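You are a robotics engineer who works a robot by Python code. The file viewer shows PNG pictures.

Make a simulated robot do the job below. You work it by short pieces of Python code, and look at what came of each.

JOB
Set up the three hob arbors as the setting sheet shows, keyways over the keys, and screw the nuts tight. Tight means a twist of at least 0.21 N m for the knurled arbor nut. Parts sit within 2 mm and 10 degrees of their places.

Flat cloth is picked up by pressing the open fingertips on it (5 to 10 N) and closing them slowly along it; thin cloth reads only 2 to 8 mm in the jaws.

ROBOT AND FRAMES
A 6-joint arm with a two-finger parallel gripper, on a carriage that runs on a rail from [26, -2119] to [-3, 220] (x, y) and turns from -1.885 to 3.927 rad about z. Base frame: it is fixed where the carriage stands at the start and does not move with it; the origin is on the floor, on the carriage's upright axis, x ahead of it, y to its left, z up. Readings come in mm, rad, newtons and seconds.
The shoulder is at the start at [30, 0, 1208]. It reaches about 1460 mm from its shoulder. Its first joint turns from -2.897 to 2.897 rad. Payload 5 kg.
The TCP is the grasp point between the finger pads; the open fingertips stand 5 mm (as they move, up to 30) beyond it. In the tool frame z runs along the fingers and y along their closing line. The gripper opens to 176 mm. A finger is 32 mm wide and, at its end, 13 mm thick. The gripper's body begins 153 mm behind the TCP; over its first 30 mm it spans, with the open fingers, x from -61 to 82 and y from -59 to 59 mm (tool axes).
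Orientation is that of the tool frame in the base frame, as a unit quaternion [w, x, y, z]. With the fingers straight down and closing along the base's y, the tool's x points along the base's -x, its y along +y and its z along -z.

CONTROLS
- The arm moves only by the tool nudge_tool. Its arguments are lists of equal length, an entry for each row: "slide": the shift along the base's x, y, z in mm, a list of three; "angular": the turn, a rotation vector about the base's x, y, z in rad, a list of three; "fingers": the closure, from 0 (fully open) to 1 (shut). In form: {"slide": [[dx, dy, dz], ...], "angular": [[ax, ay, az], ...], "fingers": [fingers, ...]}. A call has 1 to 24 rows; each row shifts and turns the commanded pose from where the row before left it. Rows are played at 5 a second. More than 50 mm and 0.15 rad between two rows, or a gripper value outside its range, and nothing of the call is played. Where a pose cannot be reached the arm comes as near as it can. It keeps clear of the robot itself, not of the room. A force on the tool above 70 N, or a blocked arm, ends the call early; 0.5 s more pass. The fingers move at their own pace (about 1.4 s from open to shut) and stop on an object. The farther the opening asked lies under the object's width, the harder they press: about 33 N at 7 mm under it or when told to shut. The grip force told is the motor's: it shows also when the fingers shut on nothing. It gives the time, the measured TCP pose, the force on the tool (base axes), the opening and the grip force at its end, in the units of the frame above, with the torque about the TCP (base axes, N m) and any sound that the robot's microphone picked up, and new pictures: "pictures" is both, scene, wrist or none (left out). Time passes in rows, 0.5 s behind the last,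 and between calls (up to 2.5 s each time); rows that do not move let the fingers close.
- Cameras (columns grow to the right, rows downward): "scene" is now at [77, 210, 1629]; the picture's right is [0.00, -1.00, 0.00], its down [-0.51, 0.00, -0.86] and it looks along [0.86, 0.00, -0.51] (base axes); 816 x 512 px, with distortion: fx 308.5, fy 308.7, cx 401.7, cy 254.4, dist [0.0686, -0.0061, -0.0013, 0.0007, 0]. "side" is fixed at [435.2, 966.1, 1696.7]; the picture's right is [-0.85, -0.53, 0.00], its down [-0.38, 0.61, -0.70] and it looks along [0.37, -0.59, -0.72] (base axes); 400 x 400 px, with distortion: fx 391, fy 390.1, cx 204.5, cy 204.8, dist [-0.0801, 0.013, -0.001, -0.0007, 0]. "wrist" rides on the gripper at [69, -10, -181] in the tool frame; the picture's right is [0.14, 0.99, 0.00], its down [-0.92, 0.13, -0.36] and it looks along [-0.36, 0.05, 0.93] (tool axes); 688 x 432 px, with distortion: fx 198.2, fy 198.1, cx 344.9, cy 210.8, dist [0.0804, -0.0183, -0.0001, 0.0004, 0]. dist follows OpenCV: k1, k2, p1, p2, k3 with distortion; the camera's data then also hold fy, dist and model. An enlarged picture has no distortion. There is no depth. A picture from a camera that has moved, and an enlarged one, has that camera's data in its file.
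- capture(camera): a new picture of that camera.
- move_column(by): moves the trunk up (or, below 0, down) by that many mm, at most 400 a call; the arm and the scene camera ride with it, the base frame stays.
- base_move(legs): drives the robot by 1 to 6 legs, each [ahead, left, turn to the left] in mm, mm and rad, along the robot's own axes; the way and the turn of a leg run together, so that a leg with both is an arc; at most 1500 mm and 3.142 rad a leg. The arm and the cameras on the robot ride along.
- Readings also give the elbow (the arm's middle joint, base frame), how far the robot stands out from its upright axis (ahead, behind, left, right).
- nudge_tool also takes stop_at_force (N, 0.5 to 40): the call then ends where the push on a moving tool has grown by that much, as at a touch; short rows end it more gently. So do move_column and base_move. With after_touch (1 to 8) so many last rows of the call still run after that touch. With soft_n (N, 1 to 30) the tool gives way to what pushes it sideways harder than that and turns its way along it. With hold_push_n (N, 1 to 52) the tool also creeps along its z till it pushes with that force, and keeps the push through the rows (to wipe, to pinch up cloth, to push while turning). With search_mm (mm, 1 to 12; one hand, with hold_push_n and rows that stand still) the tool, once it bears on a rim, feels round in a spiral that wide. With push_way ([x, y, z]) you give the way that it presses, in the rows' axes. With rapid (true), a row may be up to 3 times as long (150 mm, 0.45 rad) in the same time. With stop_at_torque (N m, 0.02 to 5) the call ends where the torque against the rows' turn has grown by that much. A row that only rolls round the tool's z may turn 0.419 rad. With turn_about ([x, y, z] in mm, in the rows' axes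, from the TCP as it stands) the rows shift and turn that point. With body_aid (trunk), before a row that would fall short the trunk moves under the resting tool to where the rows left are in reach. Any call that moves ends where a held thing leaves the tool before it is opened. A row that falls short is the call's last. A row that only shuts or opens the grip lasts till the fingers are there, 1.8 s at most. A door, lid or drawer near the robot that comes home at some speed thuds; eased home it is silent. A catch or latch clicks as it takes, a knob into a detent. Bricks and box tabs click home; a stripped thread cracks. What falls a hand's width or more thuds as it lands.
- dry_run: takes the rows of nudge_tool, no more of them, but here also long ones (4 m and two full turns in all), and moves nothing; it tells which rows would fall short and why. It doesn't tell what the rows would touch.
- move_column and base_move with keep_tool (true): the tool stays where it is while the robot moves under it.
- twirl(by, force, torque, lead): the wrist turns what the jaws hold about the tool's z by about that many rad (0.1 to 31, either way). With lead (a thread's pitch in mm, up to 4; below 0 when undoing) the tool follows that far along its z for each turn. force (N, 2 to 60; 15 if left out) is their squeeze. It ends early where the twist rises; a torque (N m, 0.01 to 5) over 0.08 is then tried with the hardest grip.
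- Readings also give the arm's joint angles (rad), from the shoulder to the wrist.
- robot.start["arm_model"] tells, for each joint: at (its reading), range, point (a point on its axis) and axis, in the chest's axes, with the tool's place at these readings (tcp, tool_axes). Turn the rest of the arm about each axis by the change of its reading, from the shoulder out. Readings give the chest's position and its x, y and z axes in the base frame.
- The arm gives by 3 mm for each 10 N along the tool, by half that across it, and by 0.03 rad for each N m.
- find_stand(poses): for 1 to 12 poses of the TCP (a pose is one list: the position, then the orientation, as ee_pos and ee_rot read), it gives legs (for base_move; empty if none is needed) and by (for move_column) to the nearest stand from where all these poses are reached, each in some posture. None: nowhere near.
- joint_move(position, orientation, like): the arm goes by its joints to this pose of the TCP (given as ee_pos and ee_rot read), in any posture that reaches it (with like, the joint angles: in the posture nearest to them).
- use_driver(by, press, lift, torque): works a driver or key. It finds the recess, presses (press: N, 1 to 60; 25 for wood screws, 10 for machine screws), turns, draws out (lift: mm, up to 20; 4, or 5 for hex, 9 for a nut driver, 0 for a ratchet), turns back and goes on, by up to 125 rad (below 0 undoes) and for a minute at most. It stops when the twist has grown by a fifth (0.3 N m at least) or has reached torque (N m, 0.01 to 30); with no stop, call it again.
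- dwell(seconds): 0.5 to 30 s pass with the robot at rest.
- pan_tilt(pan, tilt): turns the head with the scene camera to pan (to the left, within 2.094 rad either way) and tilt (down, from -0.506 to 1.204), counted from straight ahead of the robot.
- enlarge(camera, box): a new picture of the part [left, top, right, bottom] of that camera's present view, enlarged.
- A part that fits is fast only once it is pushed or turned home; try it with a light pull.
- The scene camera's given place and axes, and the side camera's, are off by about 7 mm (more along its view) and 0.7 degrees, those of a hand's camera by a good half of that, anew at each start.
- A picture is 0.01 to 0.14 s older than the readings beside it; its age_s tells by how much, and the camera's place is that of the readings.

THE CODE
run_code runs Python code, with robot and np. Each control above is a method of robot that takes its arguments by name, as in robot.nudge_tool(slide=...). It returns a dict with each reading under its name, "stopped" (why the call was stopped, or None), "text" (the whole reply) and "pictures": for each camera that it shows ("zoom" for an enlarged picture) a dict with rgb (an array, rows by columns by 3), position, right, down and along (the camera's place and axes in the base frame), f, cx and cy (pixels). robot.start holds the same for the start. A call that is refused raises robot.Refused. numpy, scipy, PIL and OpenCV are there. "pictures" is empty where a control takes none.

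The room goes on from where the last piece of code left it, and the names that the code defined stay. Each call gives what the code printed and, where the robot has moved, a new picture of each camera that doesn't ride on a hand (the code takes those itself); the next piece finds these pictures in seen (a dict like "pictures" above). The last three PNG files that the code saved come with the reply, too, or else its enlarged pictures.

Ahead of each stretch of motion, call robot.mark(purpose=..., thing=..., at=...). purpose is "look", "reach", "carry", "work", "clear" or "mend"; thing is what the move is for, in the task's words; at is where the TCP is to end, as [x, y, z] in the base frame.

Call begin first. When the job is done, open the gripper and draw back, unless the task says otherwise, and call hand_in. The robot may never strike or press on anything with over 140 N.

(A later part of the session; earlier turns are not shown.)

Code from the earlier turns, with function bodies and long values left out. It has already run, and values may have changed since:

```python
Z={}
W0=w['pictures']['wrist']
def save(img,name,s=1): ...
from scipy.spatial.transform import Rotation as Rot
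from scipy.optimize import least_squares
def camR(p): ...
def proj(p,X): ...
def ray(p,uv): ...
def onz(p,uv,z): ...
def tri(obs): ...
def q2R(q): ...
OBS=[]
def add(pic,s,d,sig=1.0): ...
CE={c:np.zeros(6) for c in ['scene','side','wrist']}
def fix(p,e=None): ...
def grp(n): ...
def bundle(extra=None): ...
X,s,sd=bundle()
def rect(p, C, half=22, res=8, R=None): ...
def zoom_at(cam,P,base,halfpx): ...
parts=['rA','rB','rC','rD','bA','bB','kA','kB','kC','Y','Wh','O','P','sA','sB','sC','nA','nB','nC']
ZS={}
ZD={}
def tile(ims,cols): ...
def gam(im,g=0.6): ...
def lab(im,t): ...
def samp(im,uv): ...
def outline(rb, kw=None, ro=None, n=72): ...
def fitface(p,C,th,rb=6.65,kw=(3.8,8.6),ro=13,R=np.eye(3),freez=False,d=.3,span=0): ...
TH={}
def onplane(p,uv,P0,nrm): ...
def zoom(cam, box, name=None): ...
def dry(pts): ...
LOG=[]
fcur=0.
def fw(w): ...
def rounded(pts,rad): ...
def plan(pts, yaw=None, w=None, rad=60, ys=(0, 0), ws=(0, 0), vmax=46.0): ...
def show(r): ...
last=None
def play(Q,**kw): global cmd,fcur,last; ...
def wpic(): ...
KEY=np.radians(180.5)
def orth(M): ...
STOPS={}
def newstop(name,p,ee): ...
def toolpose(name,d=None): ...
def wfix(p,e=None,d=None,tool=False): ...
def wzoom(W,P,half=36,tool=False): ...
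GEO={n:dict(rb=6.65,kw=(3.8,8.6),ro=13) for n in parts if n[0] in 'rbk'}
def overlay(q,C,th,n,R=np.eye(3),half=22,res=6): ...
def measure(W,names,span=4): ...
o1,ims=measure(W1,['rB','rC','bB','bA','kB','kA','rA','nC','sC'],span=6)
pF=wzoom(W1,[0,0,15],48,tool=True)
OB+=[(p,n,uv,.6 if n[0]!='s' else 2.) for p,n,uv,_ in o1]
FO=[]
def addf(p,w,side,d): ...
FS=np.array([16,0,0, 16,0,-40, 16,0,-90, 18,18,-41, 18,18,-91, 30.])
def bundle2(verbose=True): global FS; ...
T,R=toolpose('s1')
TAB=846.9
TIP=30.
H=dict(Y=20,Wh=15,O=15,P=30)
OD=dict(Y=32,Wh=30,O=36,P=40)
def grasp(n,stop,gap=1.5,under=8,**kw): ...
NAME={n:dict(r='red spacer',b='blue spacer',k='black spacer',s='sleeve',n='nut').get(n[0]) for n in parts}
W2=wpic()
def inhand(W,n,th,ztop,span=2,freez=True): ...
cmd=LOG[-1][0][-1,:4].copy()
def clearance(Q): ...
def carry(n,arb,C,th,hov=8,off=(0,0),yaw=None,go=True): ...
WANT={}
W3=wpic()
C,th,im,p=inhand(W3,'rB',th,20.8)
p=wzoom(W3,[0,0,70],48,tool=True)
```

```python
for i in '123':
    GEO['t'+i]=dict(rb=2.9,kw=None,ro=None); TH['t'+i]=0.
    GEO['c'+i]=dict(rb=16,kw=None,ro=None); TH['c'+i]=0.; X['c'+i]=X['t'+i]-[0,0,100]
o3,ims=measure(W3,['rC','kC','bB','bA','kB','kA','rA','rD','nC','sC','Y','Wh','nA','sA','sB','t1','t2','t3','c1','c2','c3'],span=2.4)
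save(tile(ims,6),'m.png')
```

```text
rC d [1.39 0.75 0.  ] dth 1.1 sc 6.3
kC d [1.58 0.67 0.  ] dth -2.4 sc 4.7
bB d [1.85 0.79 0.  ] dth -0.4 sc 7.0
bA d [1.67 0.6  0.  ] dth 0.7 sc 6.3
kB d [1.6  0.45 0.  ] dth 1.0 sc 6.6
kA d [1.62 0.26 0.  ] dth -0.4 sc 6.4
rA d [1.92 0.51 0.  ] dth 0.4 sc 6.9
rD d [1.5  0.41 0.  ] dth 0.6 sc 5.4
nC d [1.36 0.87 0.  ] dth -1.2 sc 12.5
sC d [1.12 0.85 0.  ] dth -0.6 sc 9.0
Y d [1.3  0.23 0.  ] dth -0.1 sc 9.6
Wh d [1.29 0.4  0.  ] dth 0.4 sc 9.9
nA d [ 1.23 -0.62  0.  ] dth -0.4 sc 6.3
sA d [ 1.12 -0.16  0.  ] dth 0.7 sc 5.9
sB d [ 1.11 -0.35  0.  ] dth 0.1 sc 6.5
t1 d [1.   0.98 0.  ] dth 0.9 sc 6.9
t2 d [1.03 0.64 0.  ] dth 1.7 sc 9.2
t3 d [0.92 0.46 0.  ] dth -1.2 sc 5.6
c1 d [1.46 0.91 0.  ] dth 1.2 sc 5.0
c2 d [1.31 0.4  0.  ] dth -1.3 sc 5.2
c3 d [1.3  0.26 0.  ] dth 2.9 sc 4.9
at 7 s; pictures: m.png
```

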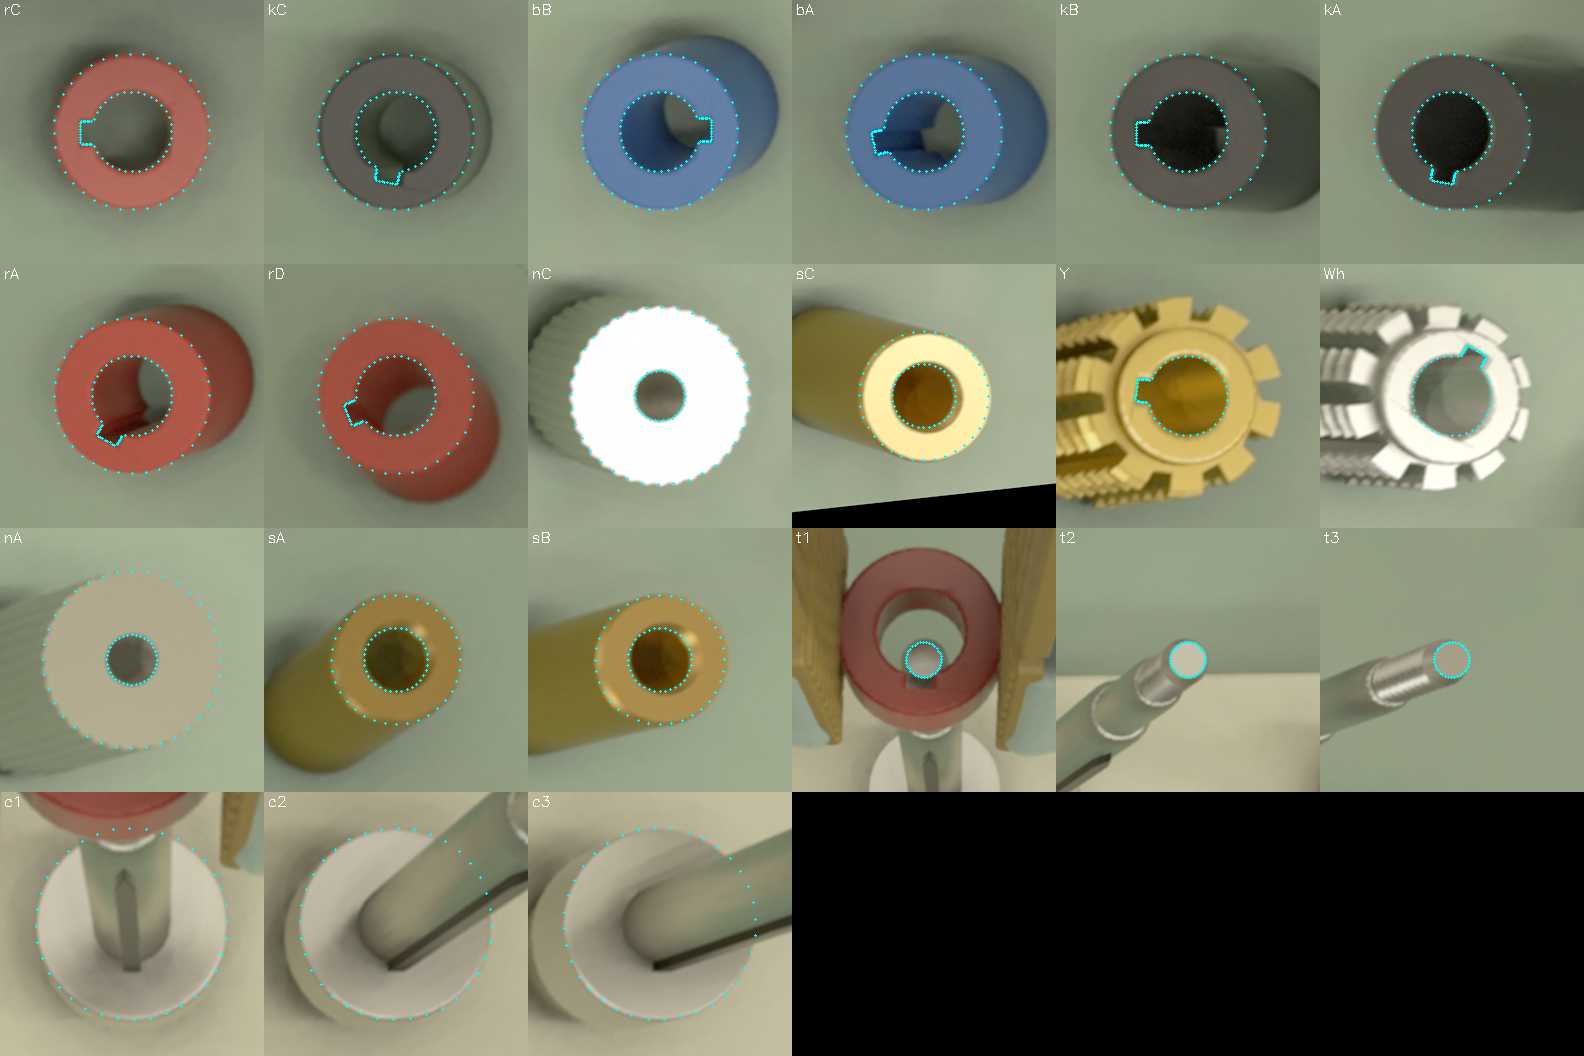

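```python
def grp(n): return n[0] if n[0] in 'rbksntBc' and len(n)==2 else n
OB+=[(p,n,uv,.5 if n[0]!='s' else 1.5) for p,n,uv,_ in o3]
import inspect
_ls=least_squares
def bundle2(verbose=True):
    global FS
    names=sorted({o[1] for o in OB}); groups=sorted({grp(n) for n in names}); st=[s for s in STOPS if any(o[0].get('stop')==s for o in OB)]
    nN,nG=len(names),len(groups)
    x0=np.concatenate([CE['scene'],CE['side'],CE['wrist']]+[X[n][:2] for n in names]+[[np.mean([X[n][2] for n in names if grp(n)==g]) for g in groups],FS]+[STOPS[s]['d'] for s in st])
    keys=[o[0].get('stop',o[0]['cam']) for o in OB]; first={k:OB[keys.index(k)][0] for k in set(keys)}
    ki={k:np.array([i for i,kk in enumerate(keys) if kk==k]) for k in first}
    ni=np.array([names.index(o[1]) for o in OB]); gi=np.array([groups.index(grp(n)) for n in names])
    ff=np.array([o[0]['f'] for o in OB]); xy=np.array([(o[2]-[o[0]['cx'],o[0]['cy']])/o[0]['f'] for o in OB]); sg=np.array([o[3] for o in OB])
    def unpack(x):
        ce=dict(scene=x[:6],side=x[6:12],wrist=x[12:18]); i=18+2*nN
        P=np.c_[x[18:i].reshape(-1,2),x[i:i+nG][gi]]
        return ce,P,x[i+nG:i+nG+16],dict(zip(st,x[i+nG+16:].reshape(-1,6)))
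    def res(x):
        ce,P,fs,dd=unpack(x); ro=np.zeros((len(OB),2)); r=[]; XX=dict(zip(names,P))
        for k,p in first.items():
            q=wfix(p,ce['wrist'],dd[k]) if p['cam']=='wrist' else fix(p,ce[p['cam']])
            c=(P[ni[ki[k]]]-q['position'])@camR(q).T
            ro[ki[k]]=c[:,:2]/c[:,2:]-xy[ki[k]]
        ro*=(ff/sg)[:,None]
        qt=wfix(W0,ce['wrist'],tool=True); Rq=camR(qt)
        for p,w,side,k,uv in FO:
            f=fs[3*'abckl'.index(k[0]):][:3]
            c=Rq@(np.array([f[0]*(1 if k[1]=='+' else -1),side*((88 if w==176 else 25.1)+f[1]),(5 if w==176 else fs[15])+f[2]])-qt['position'])
            r+=list((c[:2]/c[2]*p['f']+[p['cx'],p['cy']]-uv)/1.3)
        r+=[fs[1]/.4,fs[2]/.7,(fs[15]+fs[2]-29.7)/.8,(fs[4]-fs[1])/.3]
        for c,k in [('scene',1),('side',1),('wrist',.55)]:
            r+=list(ce[c][:3]/(np.array([4,4,6])*k))+list(ce[c][3:]/(0.008*k))
        for s in st: r+=list(dd[s][:3]/.5)+list(dd[s][3:]/.0015)
        r+=[(np.linalg.norm(XX['t1']-XX['t3'])-200)/.2]
        for i in '123': r+=list((XX['t'+i]-XX['c'+i])[:2]/.05)
        return np.r_[ro.ravel(),r]
    s=least_squares(res,x0,x_scale='jac',loss='soft_l1',f_scale=2)
    ce,P,FS,dd=unpack(s.x); CE.update(ce); X.update(dict(zip(names,P)))
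    for k in st: STOPS[k]['d']=dd[k]
    sd=np.sqrt(np.diag(np.linalg.inv(s.jac.T@s.jac)))
    if verbose:
        print('rms %.2f max %.1f'%(np.sqrt(np.mean(s.fun**2)),np.abs(s.fun).max()),'wrist',CE['wrist'][:3],CE['wrist'][3:]*1000,sd[12:15],sd[15:18]*1000,'tip',FS[15].round(2))
        print({g:round(float(s.x[18+2*nN+i]),1) for i,g in enumerate(groups)})
        for k in st[-6:]: print(k,'true-cmd',(toolpose(k)[0]-STOPS[k]['cmd'][:3]).round(2),'tilt',toolpose(k)[1][:2,2]*1000)
    return s,sd
s,sd=bundle2()
for n in X: print(n,X[n].round(1),end='; ')
print()
C,th,im,p=inhand(W3,'rB',th,21,freez=True)
T,R=toolpose('s3'); B=T+R@(C+[0,0,10]); print('bottom centre',B,'tip',X['t1'],'delta',X['t1']-B)
```

```text
rms 0.58 max 4.6 wrist [ 2.516  1.605 -4.25 ] [0.26  1.966 5.717] [0.178 0.309 0.697] [1.045 0.881 0.645] tip 30.06
{'B': 886.4, 'O': 861.9, 'P': 876.6, 'Wh': 861.7, 'Y': 866.9, 'b': 861.9, 'c': 908.9, 'k': 867.0, 'n': 860.9, 'r': 856.9, 's': 864.1, 't': 1008.3}
s0 true-cmd [-0.18 -0.73  0.2 ] tilt [-0.995  0.35 ]
s1 true-cmd [-0.06 -1.02  0.02] tilt [-2.111  1.014]
s3 true-cmd [-1.43 -0.48  0.14] tilt [-1.2   3.52]
B1 [824.7 409.3 886.4]; B2 [828.6 111.2 886.4]; B3 [897.5 111.8 886.4]; B4 [892.7 411.4 886.4]; O [ 772.3 -280.2  861.9]; P [ 681.9 -268.4  876.6]; Wh [778.1 -93.5 861.7]; Y [846.3  49.7 866.9]; bA [784.4 572.6 861.9]; bB [690.7 549.  861.9]; kA [813.3 734.6 867. ]; kB [813.9 616.3 867. ]; kC [783.5 430.4 867. ]; nA [ 960.3 -196.3  860.9]; nB [ 752.6 -152.6  860.9]; nC [709.   69.8 860.9]; rA [681.  662.9 856.9]; rB [686.4 383.6 856.9]; rC [796.8 333.1 856.9]; rD [1004.9  546.7  856.9]; sA [990.1  71.9 864.1]; sB [ 916.4 -135.3  864.1]; sC [685.9   5.9 864.1]; t1 [ 860.4  360.9 1008.3]; t2 [ 861.8  260.8 1008.3]; t3 [ 863.2  160.9 1008.3]; c1 [860.4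 360.9 908.9]; c2 [861.8 260.8 908.9]; c3 [863.2 160.9 908.9]; 
in hand rB [ 0.2  -0.05 20.97] keyway rel 181.1 sc 6.9
bottom centre [ 859.153  361.099 1015.692] tip [ 860.36   360.928 1008.259] delta [ 1.207 -0.171 -7.433]
at 7 s; pictures: 105_zoom.png
```

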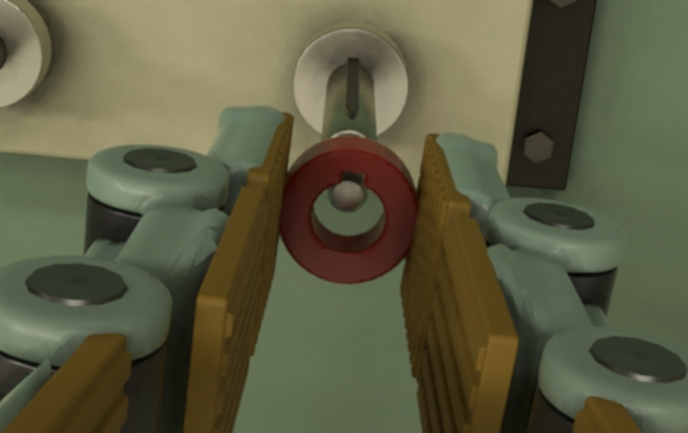

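```python
KEY=np.radians(180.8); COL=908.7
def line(d,dyaw=0,n=None,lat=.3,step=10):
    # straight down; the sideways part and the turn are done in the first row
    n=n or max(1,int(np.ceil(abs(d[2])/step)))
    Q=[np.r_[cmd,fcur]]
    z1=np.sign(d[2])*min(abs(d[2])/n,lat)
    Q.append(np.r_[cmd[:2]+d[:2],cmd[2]+z1,cmd[3]+dyaw,fcur])
    for z in np.linspace(z1,d[2],n+1)[1:]: Q.append(np.r_[cmd[:2]+d[:2],cmd[2]+z,cmd[3]+dyaw,fcur])
    return np.array(Q)
def tyaw(R): return np.arctan2(-R[1,0],-R[0,0])
def wrap(a): return (a+np.pi)%(2*np.pi)-np.pi
robot.mark(purpose='carry',thing='red spacer',at=[861.9,361.3,940])
d=X['t1']-B; d[2]=-30
r=play(line(d,wrap(KEY-th-tyaw(R)),lat=4),stop_at_force=8)
W4=wpic(); newstop('s4',W4,W4['ee'])
C,th,im,p=inhand(W4,'rB',th,21)
o4,ims=measure(W4,['rC','kC','bB','bA','kB','kA','rD','Y','sB','t1','t2','t3','c1','c2','c3'],span=2.4)
OB+=[(p,n,uv,.5 if n[0]!='s' else 1.5) for p,n,uv,_ in o4]
s,sd=bundle2()
T,R=toolpose('s4'); B=T+R@(C+[0,0,10]); print('bottom centre',B,'tip',X['t1'],'delta',X['t1']-B)
save(tile(ims,6),'m.png'); save(gam(p['rgb']),'f.png',1.5)
```

```text
t 9.0 pos [861.9, 361.9, 1017.8] err [-0.1  0.6  1.3] yaw -0.2 tilt [-0.002  0.   ] F [0.1, 0.1, -0.3] M [-0.02, -0.01, -0.03] w 25.4 31.4  
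in hand rB [ 0.23 -0.05 21.07] keyway rel 182.0 sc 7.0
rC d [-0.23  0.46  0.  ] dth 0.7 sc 6.4
kC d [-0.21  0.59  0.  ] dth -2.8 sc 4.8
bB d [-0.03  0.95  0.  ] dth -0.1 sc 7.1
bA d [0.08 0.75 0.  ] dth 0.9 sc 6.6
kB d [0.2  0.65 0.  ] dth 0.3 sc 6.8
kA d [0.42 0.55 0.  ] dth 0.1 sc 6.4
rD d [0.24 0.22 0.  ] dth -0.2 sc 5.5
Y d [-0.5  -0.66  0.  ] dth -0.1 sc 10.0
sB d [-0.55 -1.74  0.  ] dth 1.2 sc 6.6
t1 d [0.24 0.63 0.  ] dth 3.0 sc 10.0
t2 d [0.02 0.26 0.  ] dth -0.0 sc 9.5
t3 d [-0.11 -0.46  0.  ] dth -2.7 sc 5.8
c1 d [-0.01  0.47  0.  ] dth 2.4 sc 4.6
c2 d [-0.17  0.17  0.  ] dth -1.8 sc 5.2
c3 d [-0.2  -0.24  0.  ] dth 1.7 sc 5.1
rms 0.57 max 4.6 wrist [ 2.44   1.542 -4.219] [0.558 1.583 5.827] [0.166 0.289 0.693] [0.899 0.811 0.639] tip 30.06
{'B': 886.6, 'O': 862.1, 'P': 876.6, 'Wh': 861.9, 'Y': 867.1, 'b': 862.1, 'c': 909.1, 'k': 867.2, 'n': 861.1, 'r': 857.1, 's': 864.3, 't': 1008.5}
s0 true-cmd [-0.21 -0.69  0.25] tilt [-1.006  0.18 ]
s1 true-cmd [-0.06 -0.81  0.22] tilt [-2.337  0.721]
s3 true-cmd [-1.47 -0.28  0.33] tilt [-1.447  3.168]
s4 true-cmd [-0.68  0.06  1.33] tilt [-1.489  1.707]
bottom centre [861.072 361.414 986.781] tip [ 860.352  361.134 1008.478] delta [-0.72  -0.28  21.697]
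at 9 s; pictures: scene, side, m.png, f.png
```

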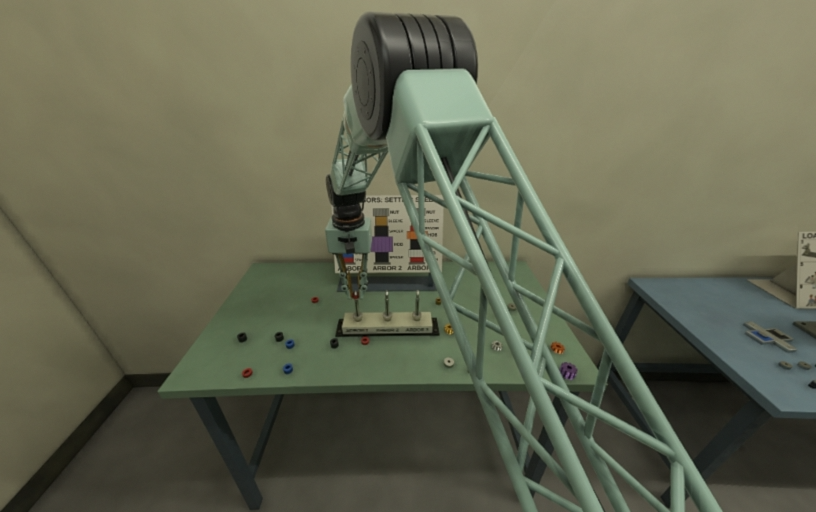

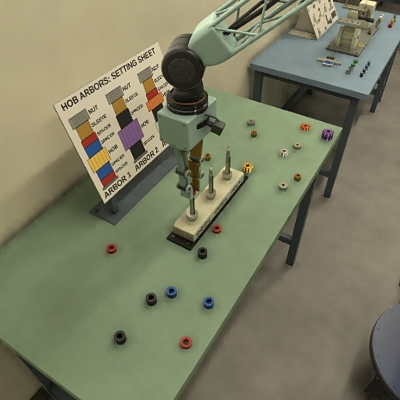

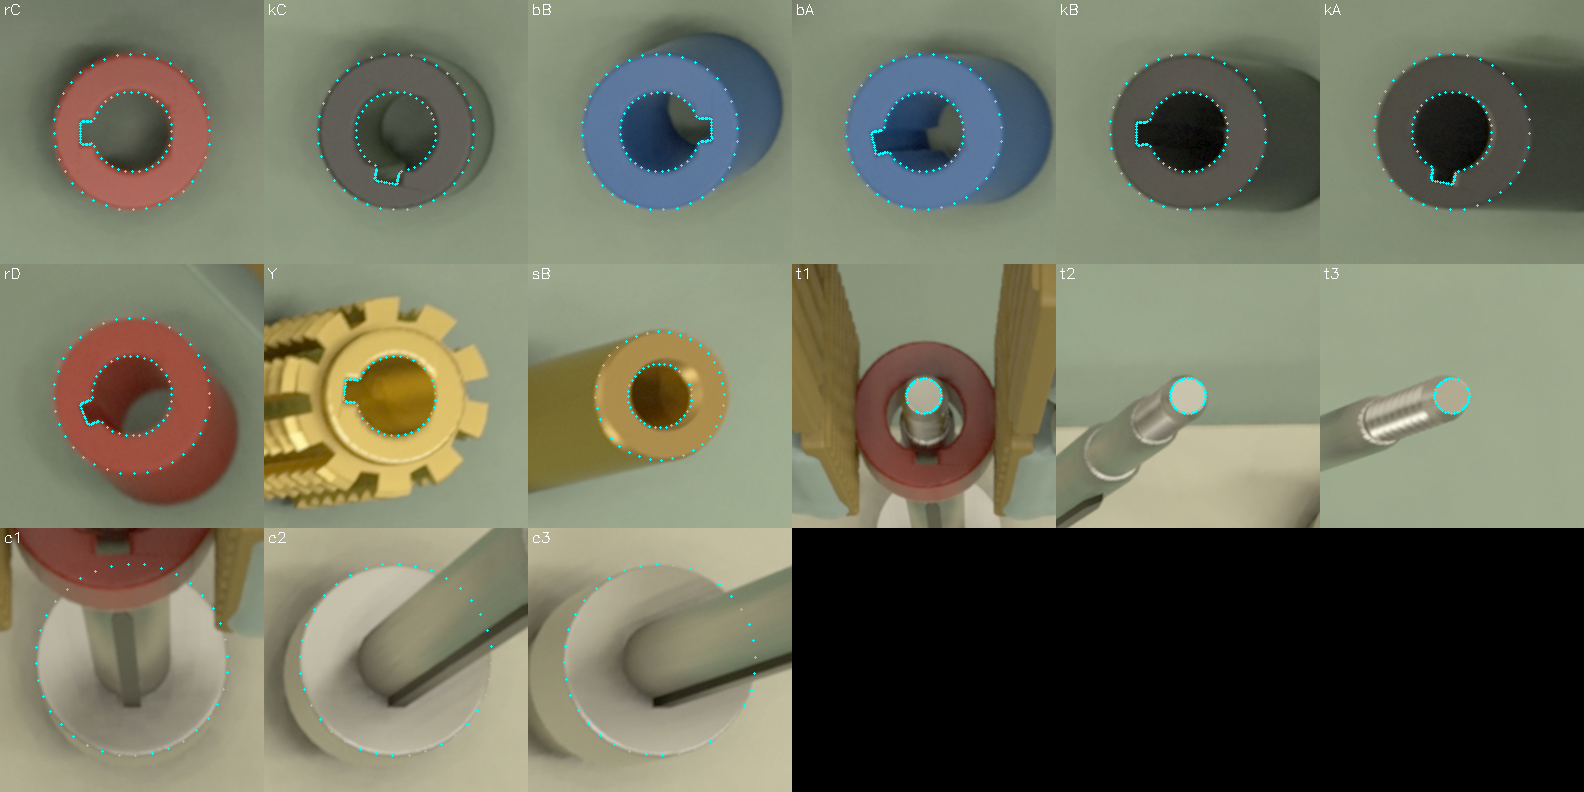

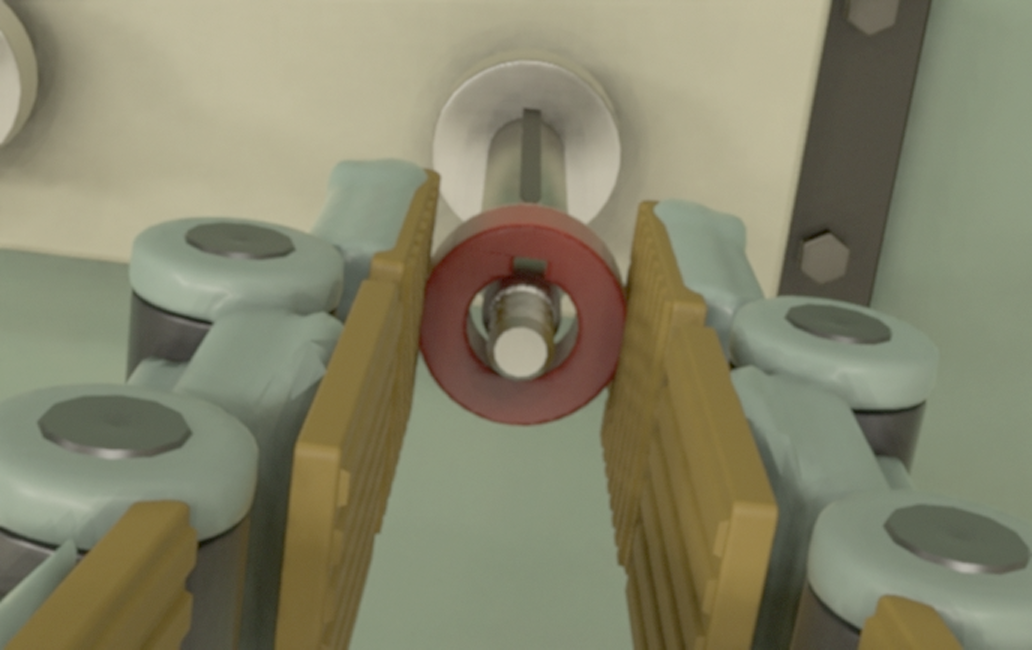

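```python
COL=909.1
robot.mark(purpose='carry',thing='red spacer',at=[861.3,361.1,938.3])
r=play(line(np.array([-.6,-.25,-78.2]),np.radians(-.5),lat=3),stop_at_force=10)
W5=wpic(); newstop('s5',W5,W5['ee'])
C,th,im,p=inhand(W5,'rB',th,21)
save(gam(p['rgb']),'f.png',1.5)
```

```text
t 12.6 pos [861.9, 360.8, 940.6] err [ 0.5 -0.3  2.3] yaw -0.8 tilt [-0.002  0.002] F [-1.5, 2.6, 2.0] M [0.03, 0.02, -0.02] w 25.4 32.0  
in hand rB [-0.01 -0.08 21.47] keyway rel 181.4 sc 5.4
at 13 s; pictures: scene, side, f.png
```

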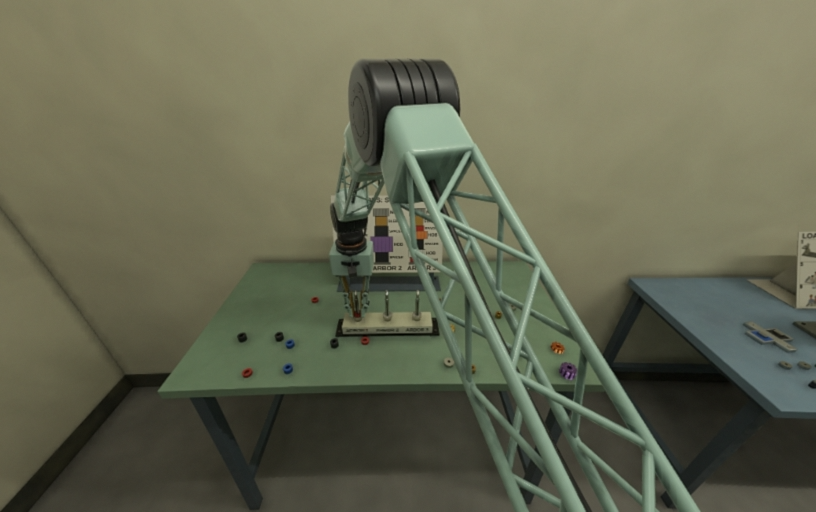

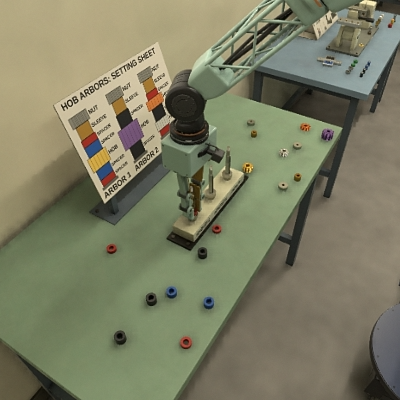

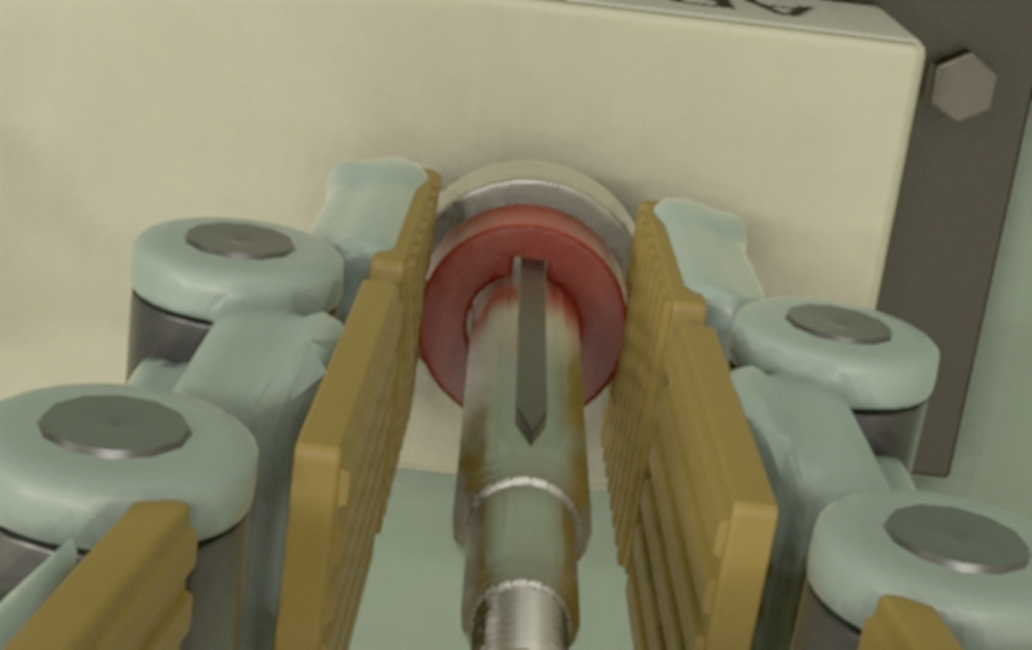

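```python
gone={'rB'}
def visible(W,n):
    q=wfix(W); qt=wfix(W,tool=True); T,R=toolpose(W['stop'])
    c=camR(q)@(X[n]-q['position'])
    if c[2]<30: return False
    uv=proj(q,X[n])[0]
    if not(25<uv[0]<663 and 20<uv[1]<400) or np.hypot(*(c[:2]/c[2]))>1.55: return False
    if uv[1]>268+uv[0]*0.095-10: return False
    a=qt['position']; b=R.T@(X[n]-T); w=88*(1-fcur) if last['finger_force']<5 else last['gripper_width']/2
    for t in np.linspace(.05,.97,60):
        P=a+(b-a)*t; m=(16 if n[0]!='t' else 5)*t
        if -150<P[2]<31 and abs(P[0])<18+m and w-m<abs(P[1])<w+(32 if P[2]>-70 else 45)+m and n[0] not in 'tc': return False
    return True
def locate(W,extra=(),span=2.4,keep=True,showim=False,maxn=10):
    names=[n for n in parts if n not in gone and visible(W,n)]
    T,R=toolpose(W['stop']); names=sorted(names,key=lambda n:np.linalg.norm(X[n]-T))[:maxn]+[n for n in extra if visible(W,n)]
    ob=[];ims=[]
    for n in names:
        p=wzoom(W,X[n]); q=wfix(p); C,th,sc=fitface(q,X[n],TH[n],span=span,**GEO[n])
        ob.append((p,n,proj(q,C)[0],.5 if n[0]!='s' else 1.5)); ims.append(overlay(q,C,th,n))
    def res(d):
        return np.r_[np.concatenate([(proj(wfix(p,d=d),X[n])[0]-uv)/s for p,n,uv,s in ob]) if ob else [],d[:3]/.5,d[3:]/.0015]
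    s=least_squares(res,np.zeros(6),x_scale=[1,1,1,.003,.003,.003],loss='cauchy',f_scale=2.)
    s=least_squares(res,least_squares(res,np.zeros(6),x_scale=[1,1,1,.003,.003,.003],loss='soft_l1').x,x_scale=[1,1,1,.003,.003,.003],loss='cauchy',f_scale=2.)
    STOPS[W['stop']]['d']=s.x; e=np.linalg.norm(s.fun[:-6].reshape(-1,2),axis=1)
    if keep: OB.extend([o for o,ee in zip(ob,e) if ee<5])
    T,R=toolpose(W['stop'])
    print('locate',{o[1]:round(float(ee),1) for o,ee in zip(ob,e)},'true-cmd',(T-cmd[:3]).round(2),'tilt',(R[:2,2]*1000).round(1),'dyaw %.2f'%np.degrees(wrap(tyaw(R)-cmd[3])))
    if showim and ims: save(tile(ims,6),'m.png')
    return T,R
T,R=locate(W5,['t2','t3','c2','c3'])
print('bottom',T+R@np.array([.2,-.05,31.]))
nstop=[5]
def look():
    W=wpic(); nstop[0]+=1; newstop('s%d'%nstop[0],W,W['ee']); return W
def release(n,w=None):
    w=w or OD[n]+18
    robot.mark(purpose='clear',thing=NAME[n],at=[float(v) for v in cmd[:3].round(1)])
    return play(np.array([np.r_[cmd,fcur],np.r_[cmd,fw(w)]]))
GAP=dict(r=1.8,b=2.5,k=3,s=3,n=2.5,Y=3,W=2.5,O=2.5,P=4)
def reach(n,yaw,w=None,go=True,zin=70):
    w=w or OD[n]+22
    tgt=np.r_[X[n][:2],TAB+TIP+GAP[n[0]]]+[.3,.6,0]
    top=X['t1'][2]+32+14; d=tgt[:2]-cmd[:2]; L=np.linalg.norm(d); u=d/L
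    for fwd in np.arange(60,500,10.):
        b=min(fwd,L)
        pts=[np.r_[cmd[:2],max(top,cmd[2]+20)+4],np.r_[cmd[:2]+u*b,max(top,cmd[2]+20)+4],tgt+[0,0,zin],tgt]
        rad=[18,60,40]
        if b>=L-25: pts=[pts[0],np.r_[tgt[:2],pts[0][2]],tgt]; rad=[18,30]
        Q=plan(pts,yaw=yaw,w=w,rad=rad,ys=(15,50),ws=(max(top-cmd[2],20),90))
        k=np.argmax(Q[:,2]>=top-6)
        Qc=Q[k:]
        if clearance(Qc)>5: break
    # an extra short row makes the landing gentle
    Q=np.vstack([Q[:-1],Q[-1]*.8+Q[-2]*.2,Q[-1]])
    print('rows',len(Q)-1,'clear',clearance(Qc),'fwd',b)
    if not go: return Q
    robot.mark(purpose='reach',thing=NAME[n],at=[float(v) for v in tgt.round(1)])
    return play(Q)
def close(n,under=8):
    return play(np.array([np.r_[cmd,fcur],np.r_[cmd,fw(OD[n]-under)]]))
TAB=847.1
print(reach('bB',60,go=False).round(2))
```

```text
locate {'rC': 0.7, 'kC': 0.7, 'bA': 0.6, 'bB': 0.1, 'kB': 0.7, 'Y': 0.3, 'sA': 0.7, 'kA': 0.4, 't2': 0.1, 'c2': 0.8, 'c3': 0.8} true-cmd [-0.98 -0.32  2.39] tilt [-0.8  3.9] dyaw -0.12
bottom [860.226 360.847 909.711]
rows 13 clear 10.4 fwd 60.0
[[ 861.43  361.09  938.32   -0.01    0.9 ]
 [ 861.43  361.09  953.86   -0.01    0.9 ]
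 [ 861.43  361.09  989.36    0.09    0.9 ]
 [ 861.43  361.09 1033.74    0.21    0.9 ]
 [ 843.72  380.7  1058.48    0.33    0.88]
 [ 814.77  412.76 1049.65    0.45    0.85]
 [ 787.93  442.49 1030.62    0.57    0.82]
 [ 761.98  471.23 1008.94    0.69    0.79]
 [ 736.04  499.97  987.25    0.8     0.76]
 [ 710.21  528.58  965.27    0.92    0.73]
 [ 692.86  547.79  930.39    1.04    0.73]
 [ 691.02  549.83  892.91    1.05    0.73]
 [ 691.02  549.83  882.26    1.05    0.73]
 [ 691.02  549.83  879.6     1.05    0.73]]
at 13 s; pictures: 137_zoom.png, 138_zoom.png, 139_zoom.png
```

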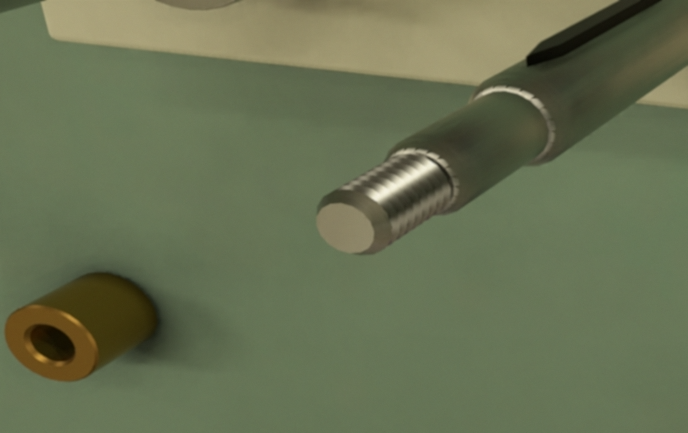

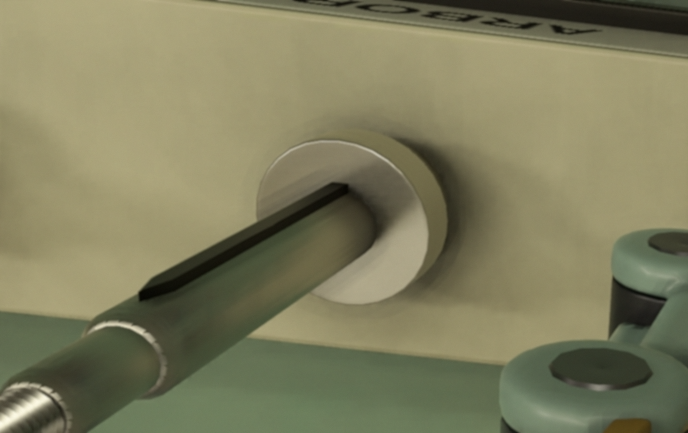

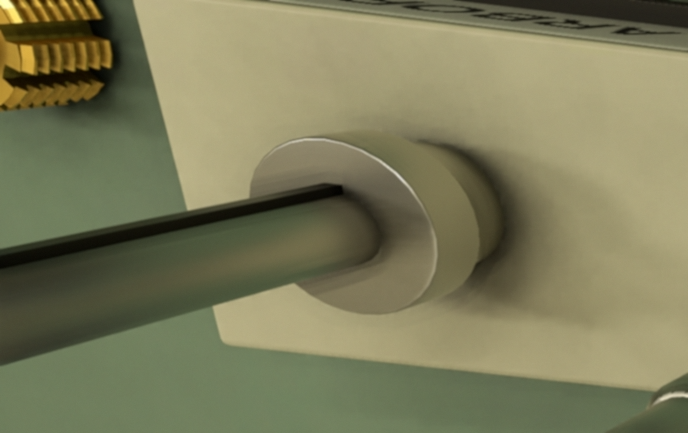

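```python
pT=wzoom(W5,X['t2']-[0,0,7],36); qT=wfix(pT)
v=qT['position']-X['t2']; v[2]=0; v/=np.linalg.norm(v)
im=rect(qT,X['t2']-[0,0,7]+4*v,12,30,R=(np.cross([0,0,1.],v),np.array([0,0,-1.]))); save(im,'thr.png')
def reach(n,yaw,w=None,go=True,zin=75):
    w=w or OD[n]+22
    tgt=np.r_[X[n][:2],TAB+TIP+GAP[n[0]]]+[.3,.6,0]
    top=X['t1'][2]+32+26; d=tgt[:2]-cmd[:2]; L=np.linalg.norm(d); u=d/L; zt=max(top,cmd[2]+30)
    for fwd in np.arange(60,500,10.):
        b=min(fwd,L)
        pts=[np.r_[cmd[:2],zt],np.r_[cmd[:2]+u*b,zt],tgt+[0,0,zin],tgt]
        rad=[22,60,35]
        if b>=L-25: pts=[pts[0],np.r_[tgt[:2],zt],tgt]; rad=[22,30]
        Q=plan(pts,yaw=yaw,w=w,rad=rad,ys=(15,50),ws=(max(top-20-cmd[2],20),90),vmax=44)
        k=np.argmax(Q[:,2]>=top-18)
        Qc=Q[k:]
        if clearance(Qc)>8: break
    Q=np.vstack([Q[:-1],Q[-1]*.8+Q[-2]*.2,Q[-1]])
    print('rows',len(Q)-1,'clear',clearance(Qc),'fwd',b)
    if not go: return Q
    robot.mark(purpose='reach',thing=NAME[n],at=[float(v) for v in tgt.round(1)])
    return play(Q)
release('rB')
r=reach('bB',60)
W=look(); T,R=locate(W); print('part in tool',R.T@(X['bB']-T))
p=wzoom(W,[0,0,15],40,tool=True); save(gam(p['rgb']),'f.png',1.2)
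p=zoom('side',[170,170,236,236]); save(p['rgb'],'d.png',1.5)
```

```text
t 13.3 pos [862.1, 360.0, 941.0] err [ 0.7 -1.1  2.7] yaw -0.8 tilt [-0.002  0.004] F [0.4, 0.6, 0.1] M [0.02, -0.02, -0.04] w 44.4 0.1  
rows 14 clear 14.3 fwd 60.0
t 16.5 pos [690.7, 549.5, 881.1] err [-0.3 -0.3  1.5] yaw 59.8 tilt [-0.004 -0.005] F [0.3, -0.5, -0.2] M [0.03, 0.0, 0.07] w 47.6 0.0  
locate {'bB': 0.3, 'kC': 0.1} true-cmd [-0.85 -1.35  1.15] tilt [-3.3 -6.3] dyaw -0.17
part in tool [-1.056 -0.098 18.648]
at 17 s; pictures: scene, side, thr.png, f.png, d.png
```

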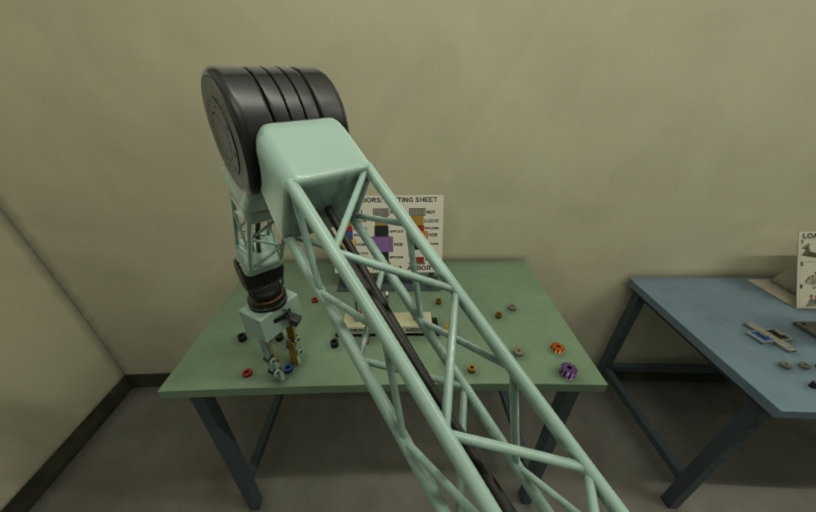

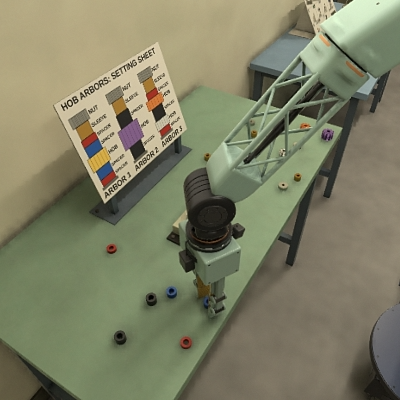

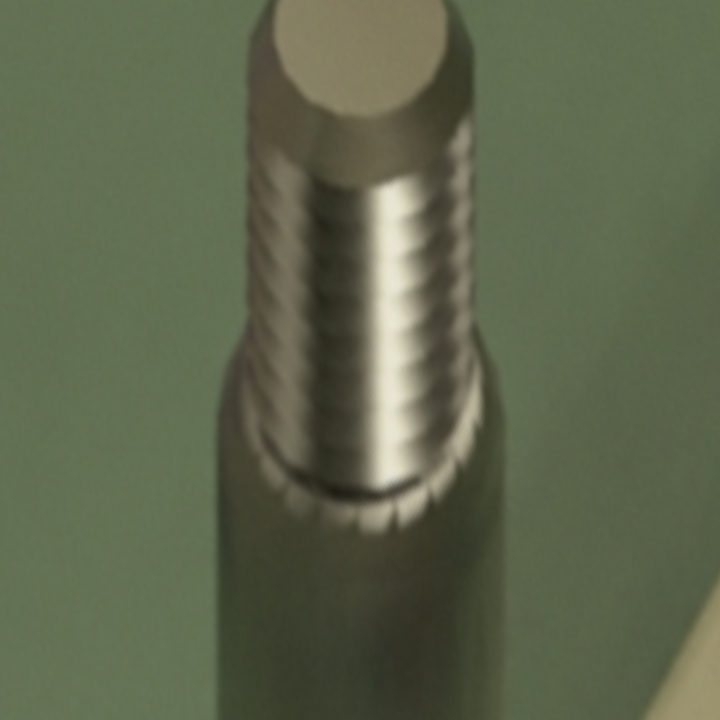

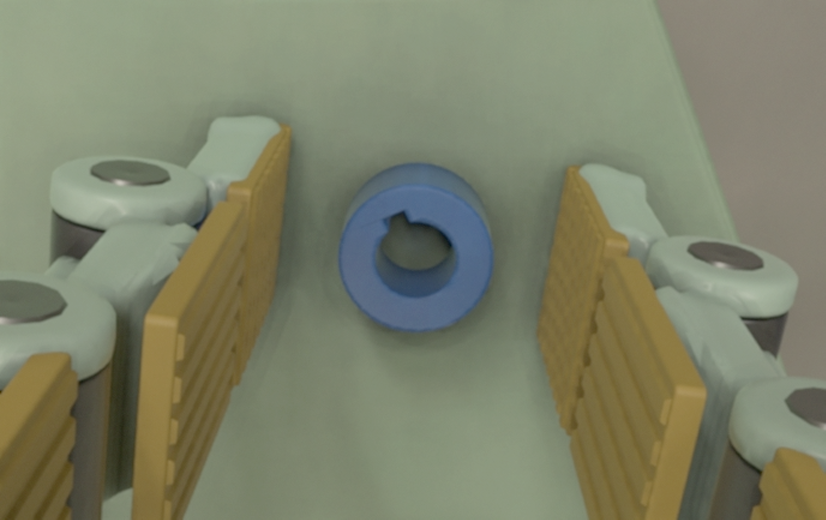

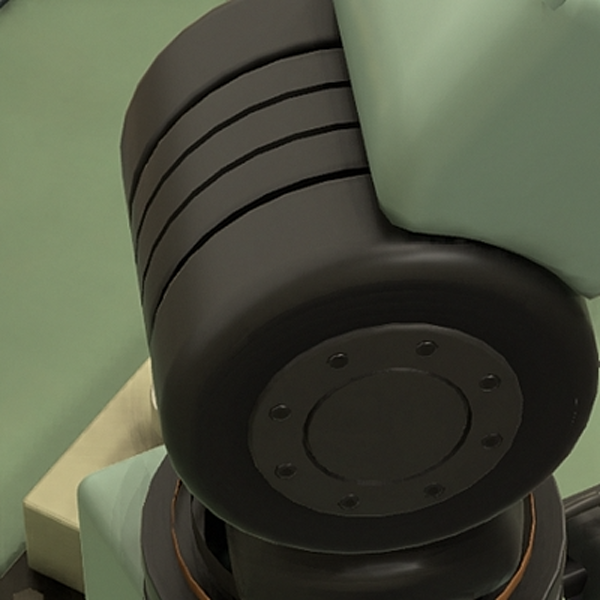

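```python
def pick_carry(n,arb,T,R,place_yaw=None):
    global Cn,thn,Wn
    Pt=R.T@(X[n]-T); gone.add(n); close(n)
    W=look()
    Cn,thn,im,p=inhand(W,n,TH[n]-tyaw(R),Pt[2],freez=False)
    keyed=GEO[n]['kw'] is not None
    WANT[n]=np.degrees(wrap(KEY-TH[n])) if keyed else 0
    carry(n,arb,Cn,thn,off=(.9,.2),yaw=None if keyed else place_yaw)
    Wn=look(); i=arb[1]
    C2,th2,im2,p=inhand(Wn,n,thn,Cn[2],freez=False)
    Cn=(C2*2+Cn)/3; thn=(th2+thn)/2
    T,R=locate(Wn,[t for t in('t1','t2','t3') if t!=arb],showim=False)
    B=T+R@(Cn+[0,0,H[n]]); print('bottom',B.round(2),'delta',(X[arb]-B).round(2),'dyaw %.1f'%np.degrees(wrap(KEY-thn-tyaw(R))))
    p=wzoom(Wn,[0,0,50],44,tool=True)
    save(np.hstack([im,im2]),'m.png'); save(gam(p['rgb']),'f.png',1.3)
    return T,R,B
T,R,B=pick_carry('bB','t1',T,R)
```

```text
t 17.8 pos [690.6, 549.1, 881.3] err [-0.4 -0.7  1.7] yaw 59.8 tilt [-0.003 -0.002] F [0.0, 0.3, -0.8] M [0.02, 0.0, 0.01] w 25.7 32.1  
in hand bB [-1.34  0.   18.65] keyway rel -146.5 sc 5.7
rows 14 clear 9.6 yaw -32.7 tgt [ 860.1  362.1 1050.1] back 70.0
t 21.2 pos [863.1, 362.6, 1052.7] err [3.  0.5 2.6] yaw -33.0 tilt [0. 0.] F [-0.1, 0.3, -0.5] M [-0.01, -0.04, 0.02] w 25.7 32.0  
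in hand bB [-1.28  0.02 18.65] keyway rel -146.9 sc 6.8
locate {'rC': 0.5, 'kC': 0.9, 'bA': 0.6, 'rD': 0.4, 'kB': 0.3, 'Y': 0.5, 'nC': 0.5, 'kA': 0.4, 'sC': 0.7, 'Wh': 0.2, 't2': 0.6, 't3': 0.5} true-cmd [1.99 0.39 1.91] tilt [-2.7  2.1] dyaw -0.21
bottom [ 863.12  361.82 1018.38] delta [-2.77 -0.68 -9.91] dyaw 0.4
at 21 s; pictures: scene, side, m.png, f.png
```

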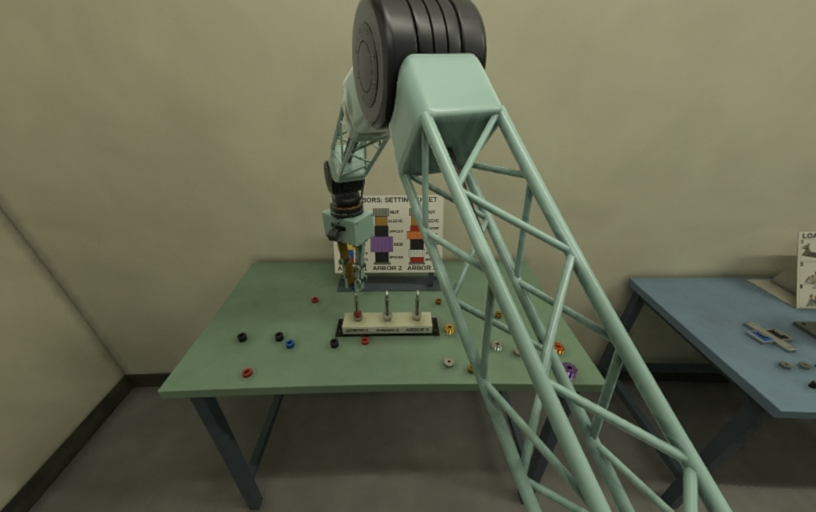

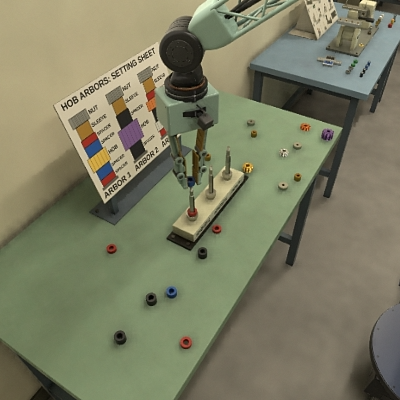

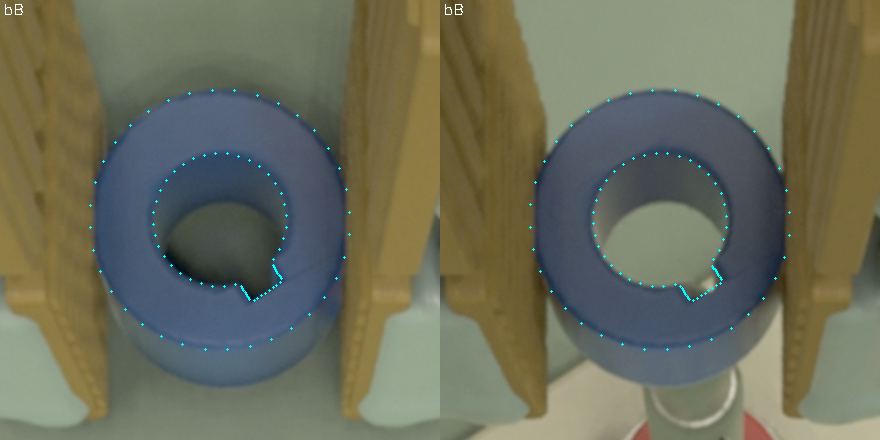

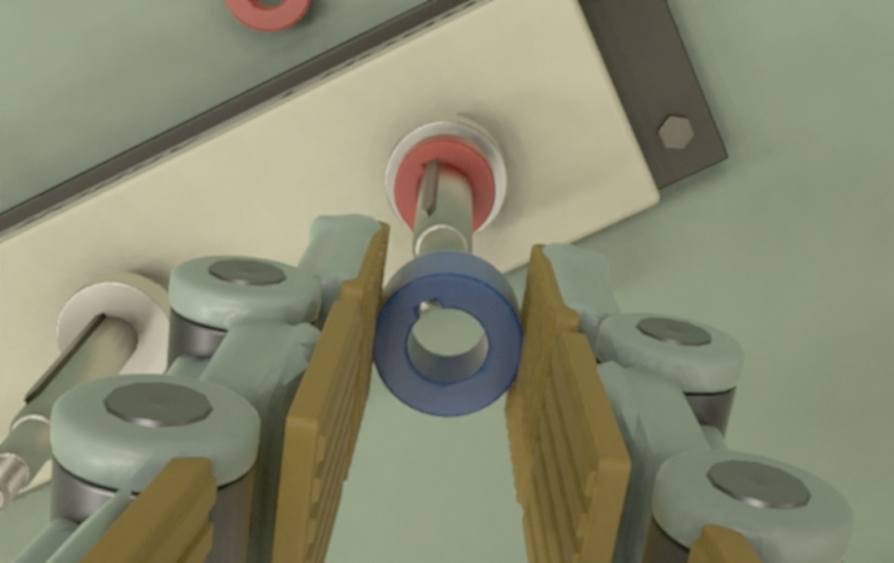

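```python
STACK={'t1':COL+10,'t2':COL,'t3':COL}
EDN=np.array([-.7,0.])  # the arm's usual error while it goes down
def stage1(n,arb,T,R,B,zb=990,k=.5):
    d=X[arb]-B; e=(T-cmd[:3])[:2]
    d[:2]+=(e-EDN)*k; d[2]=zb-B[2]
    dy=wrap(KEY-thn-tyaw(R)) if GEO[n]['kw'] else 0
    robot.mark(purpose='carry',thing=NAME[n],at=[float(v) for v in np.r_[(cmd[:3]+d)[:2],cmd[2]+STACK[arb]-B[2]].round(1)])
    r=play(line(d,dy,lat=4),stop_at_force=8)
    return remeasure(n,arb)
def remeasure(n,arb):
    W=look(); T,R=locate(W,['t1','t2','t3'] if H[n]<16 else [t for t in('t1','t2','t3') if t!=arb])
    B=T+R@(Cn+[0,0,H[n]]); print('bottom',B.round(2),'delta',(X[arb]-B).round(2),'dyaw %.1f'%np.degrees(wrap(KEY-thn-tyaw(R))))
    p=wzoom(W,[0,0,30],40,tool=True); save(gam(p['rgb']),'f.png',1.3)
    return T,R,B
T,R,B=stage1('bB','t1',T,R,B)
```

```text
t 22.8 pos [859.7, 360.6, 1024.8] err [ 1.  -1.   3.1] yaw -32.3 tilt [-0.002 -0.001] F [0.3, 1.0, -0.6] M [0.0, -0.01, 0.01] w 25.7 31.8  
locate {'rC': 0.3, 'kC': 0.4, 'bA': 0.5, 'rD': 0.1, 'kB': 0.7, 'Y': 0.4, 'nC': 0.4, 'kA': 0.2, 'sC': 0.6, 'Wh': 0.2, 't1': 1.0, 't2': 0.6, 't3': 0.6} true-cmd [0.27 0.31 1.72] tilt [-2.1  1.2] dyaw -0.06
bottom [860.   361.23 989.81] delta [ 0.35 -0.1  18.67] dyaw -0.1
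at 23 s; pictures: scene, side, f.png
```

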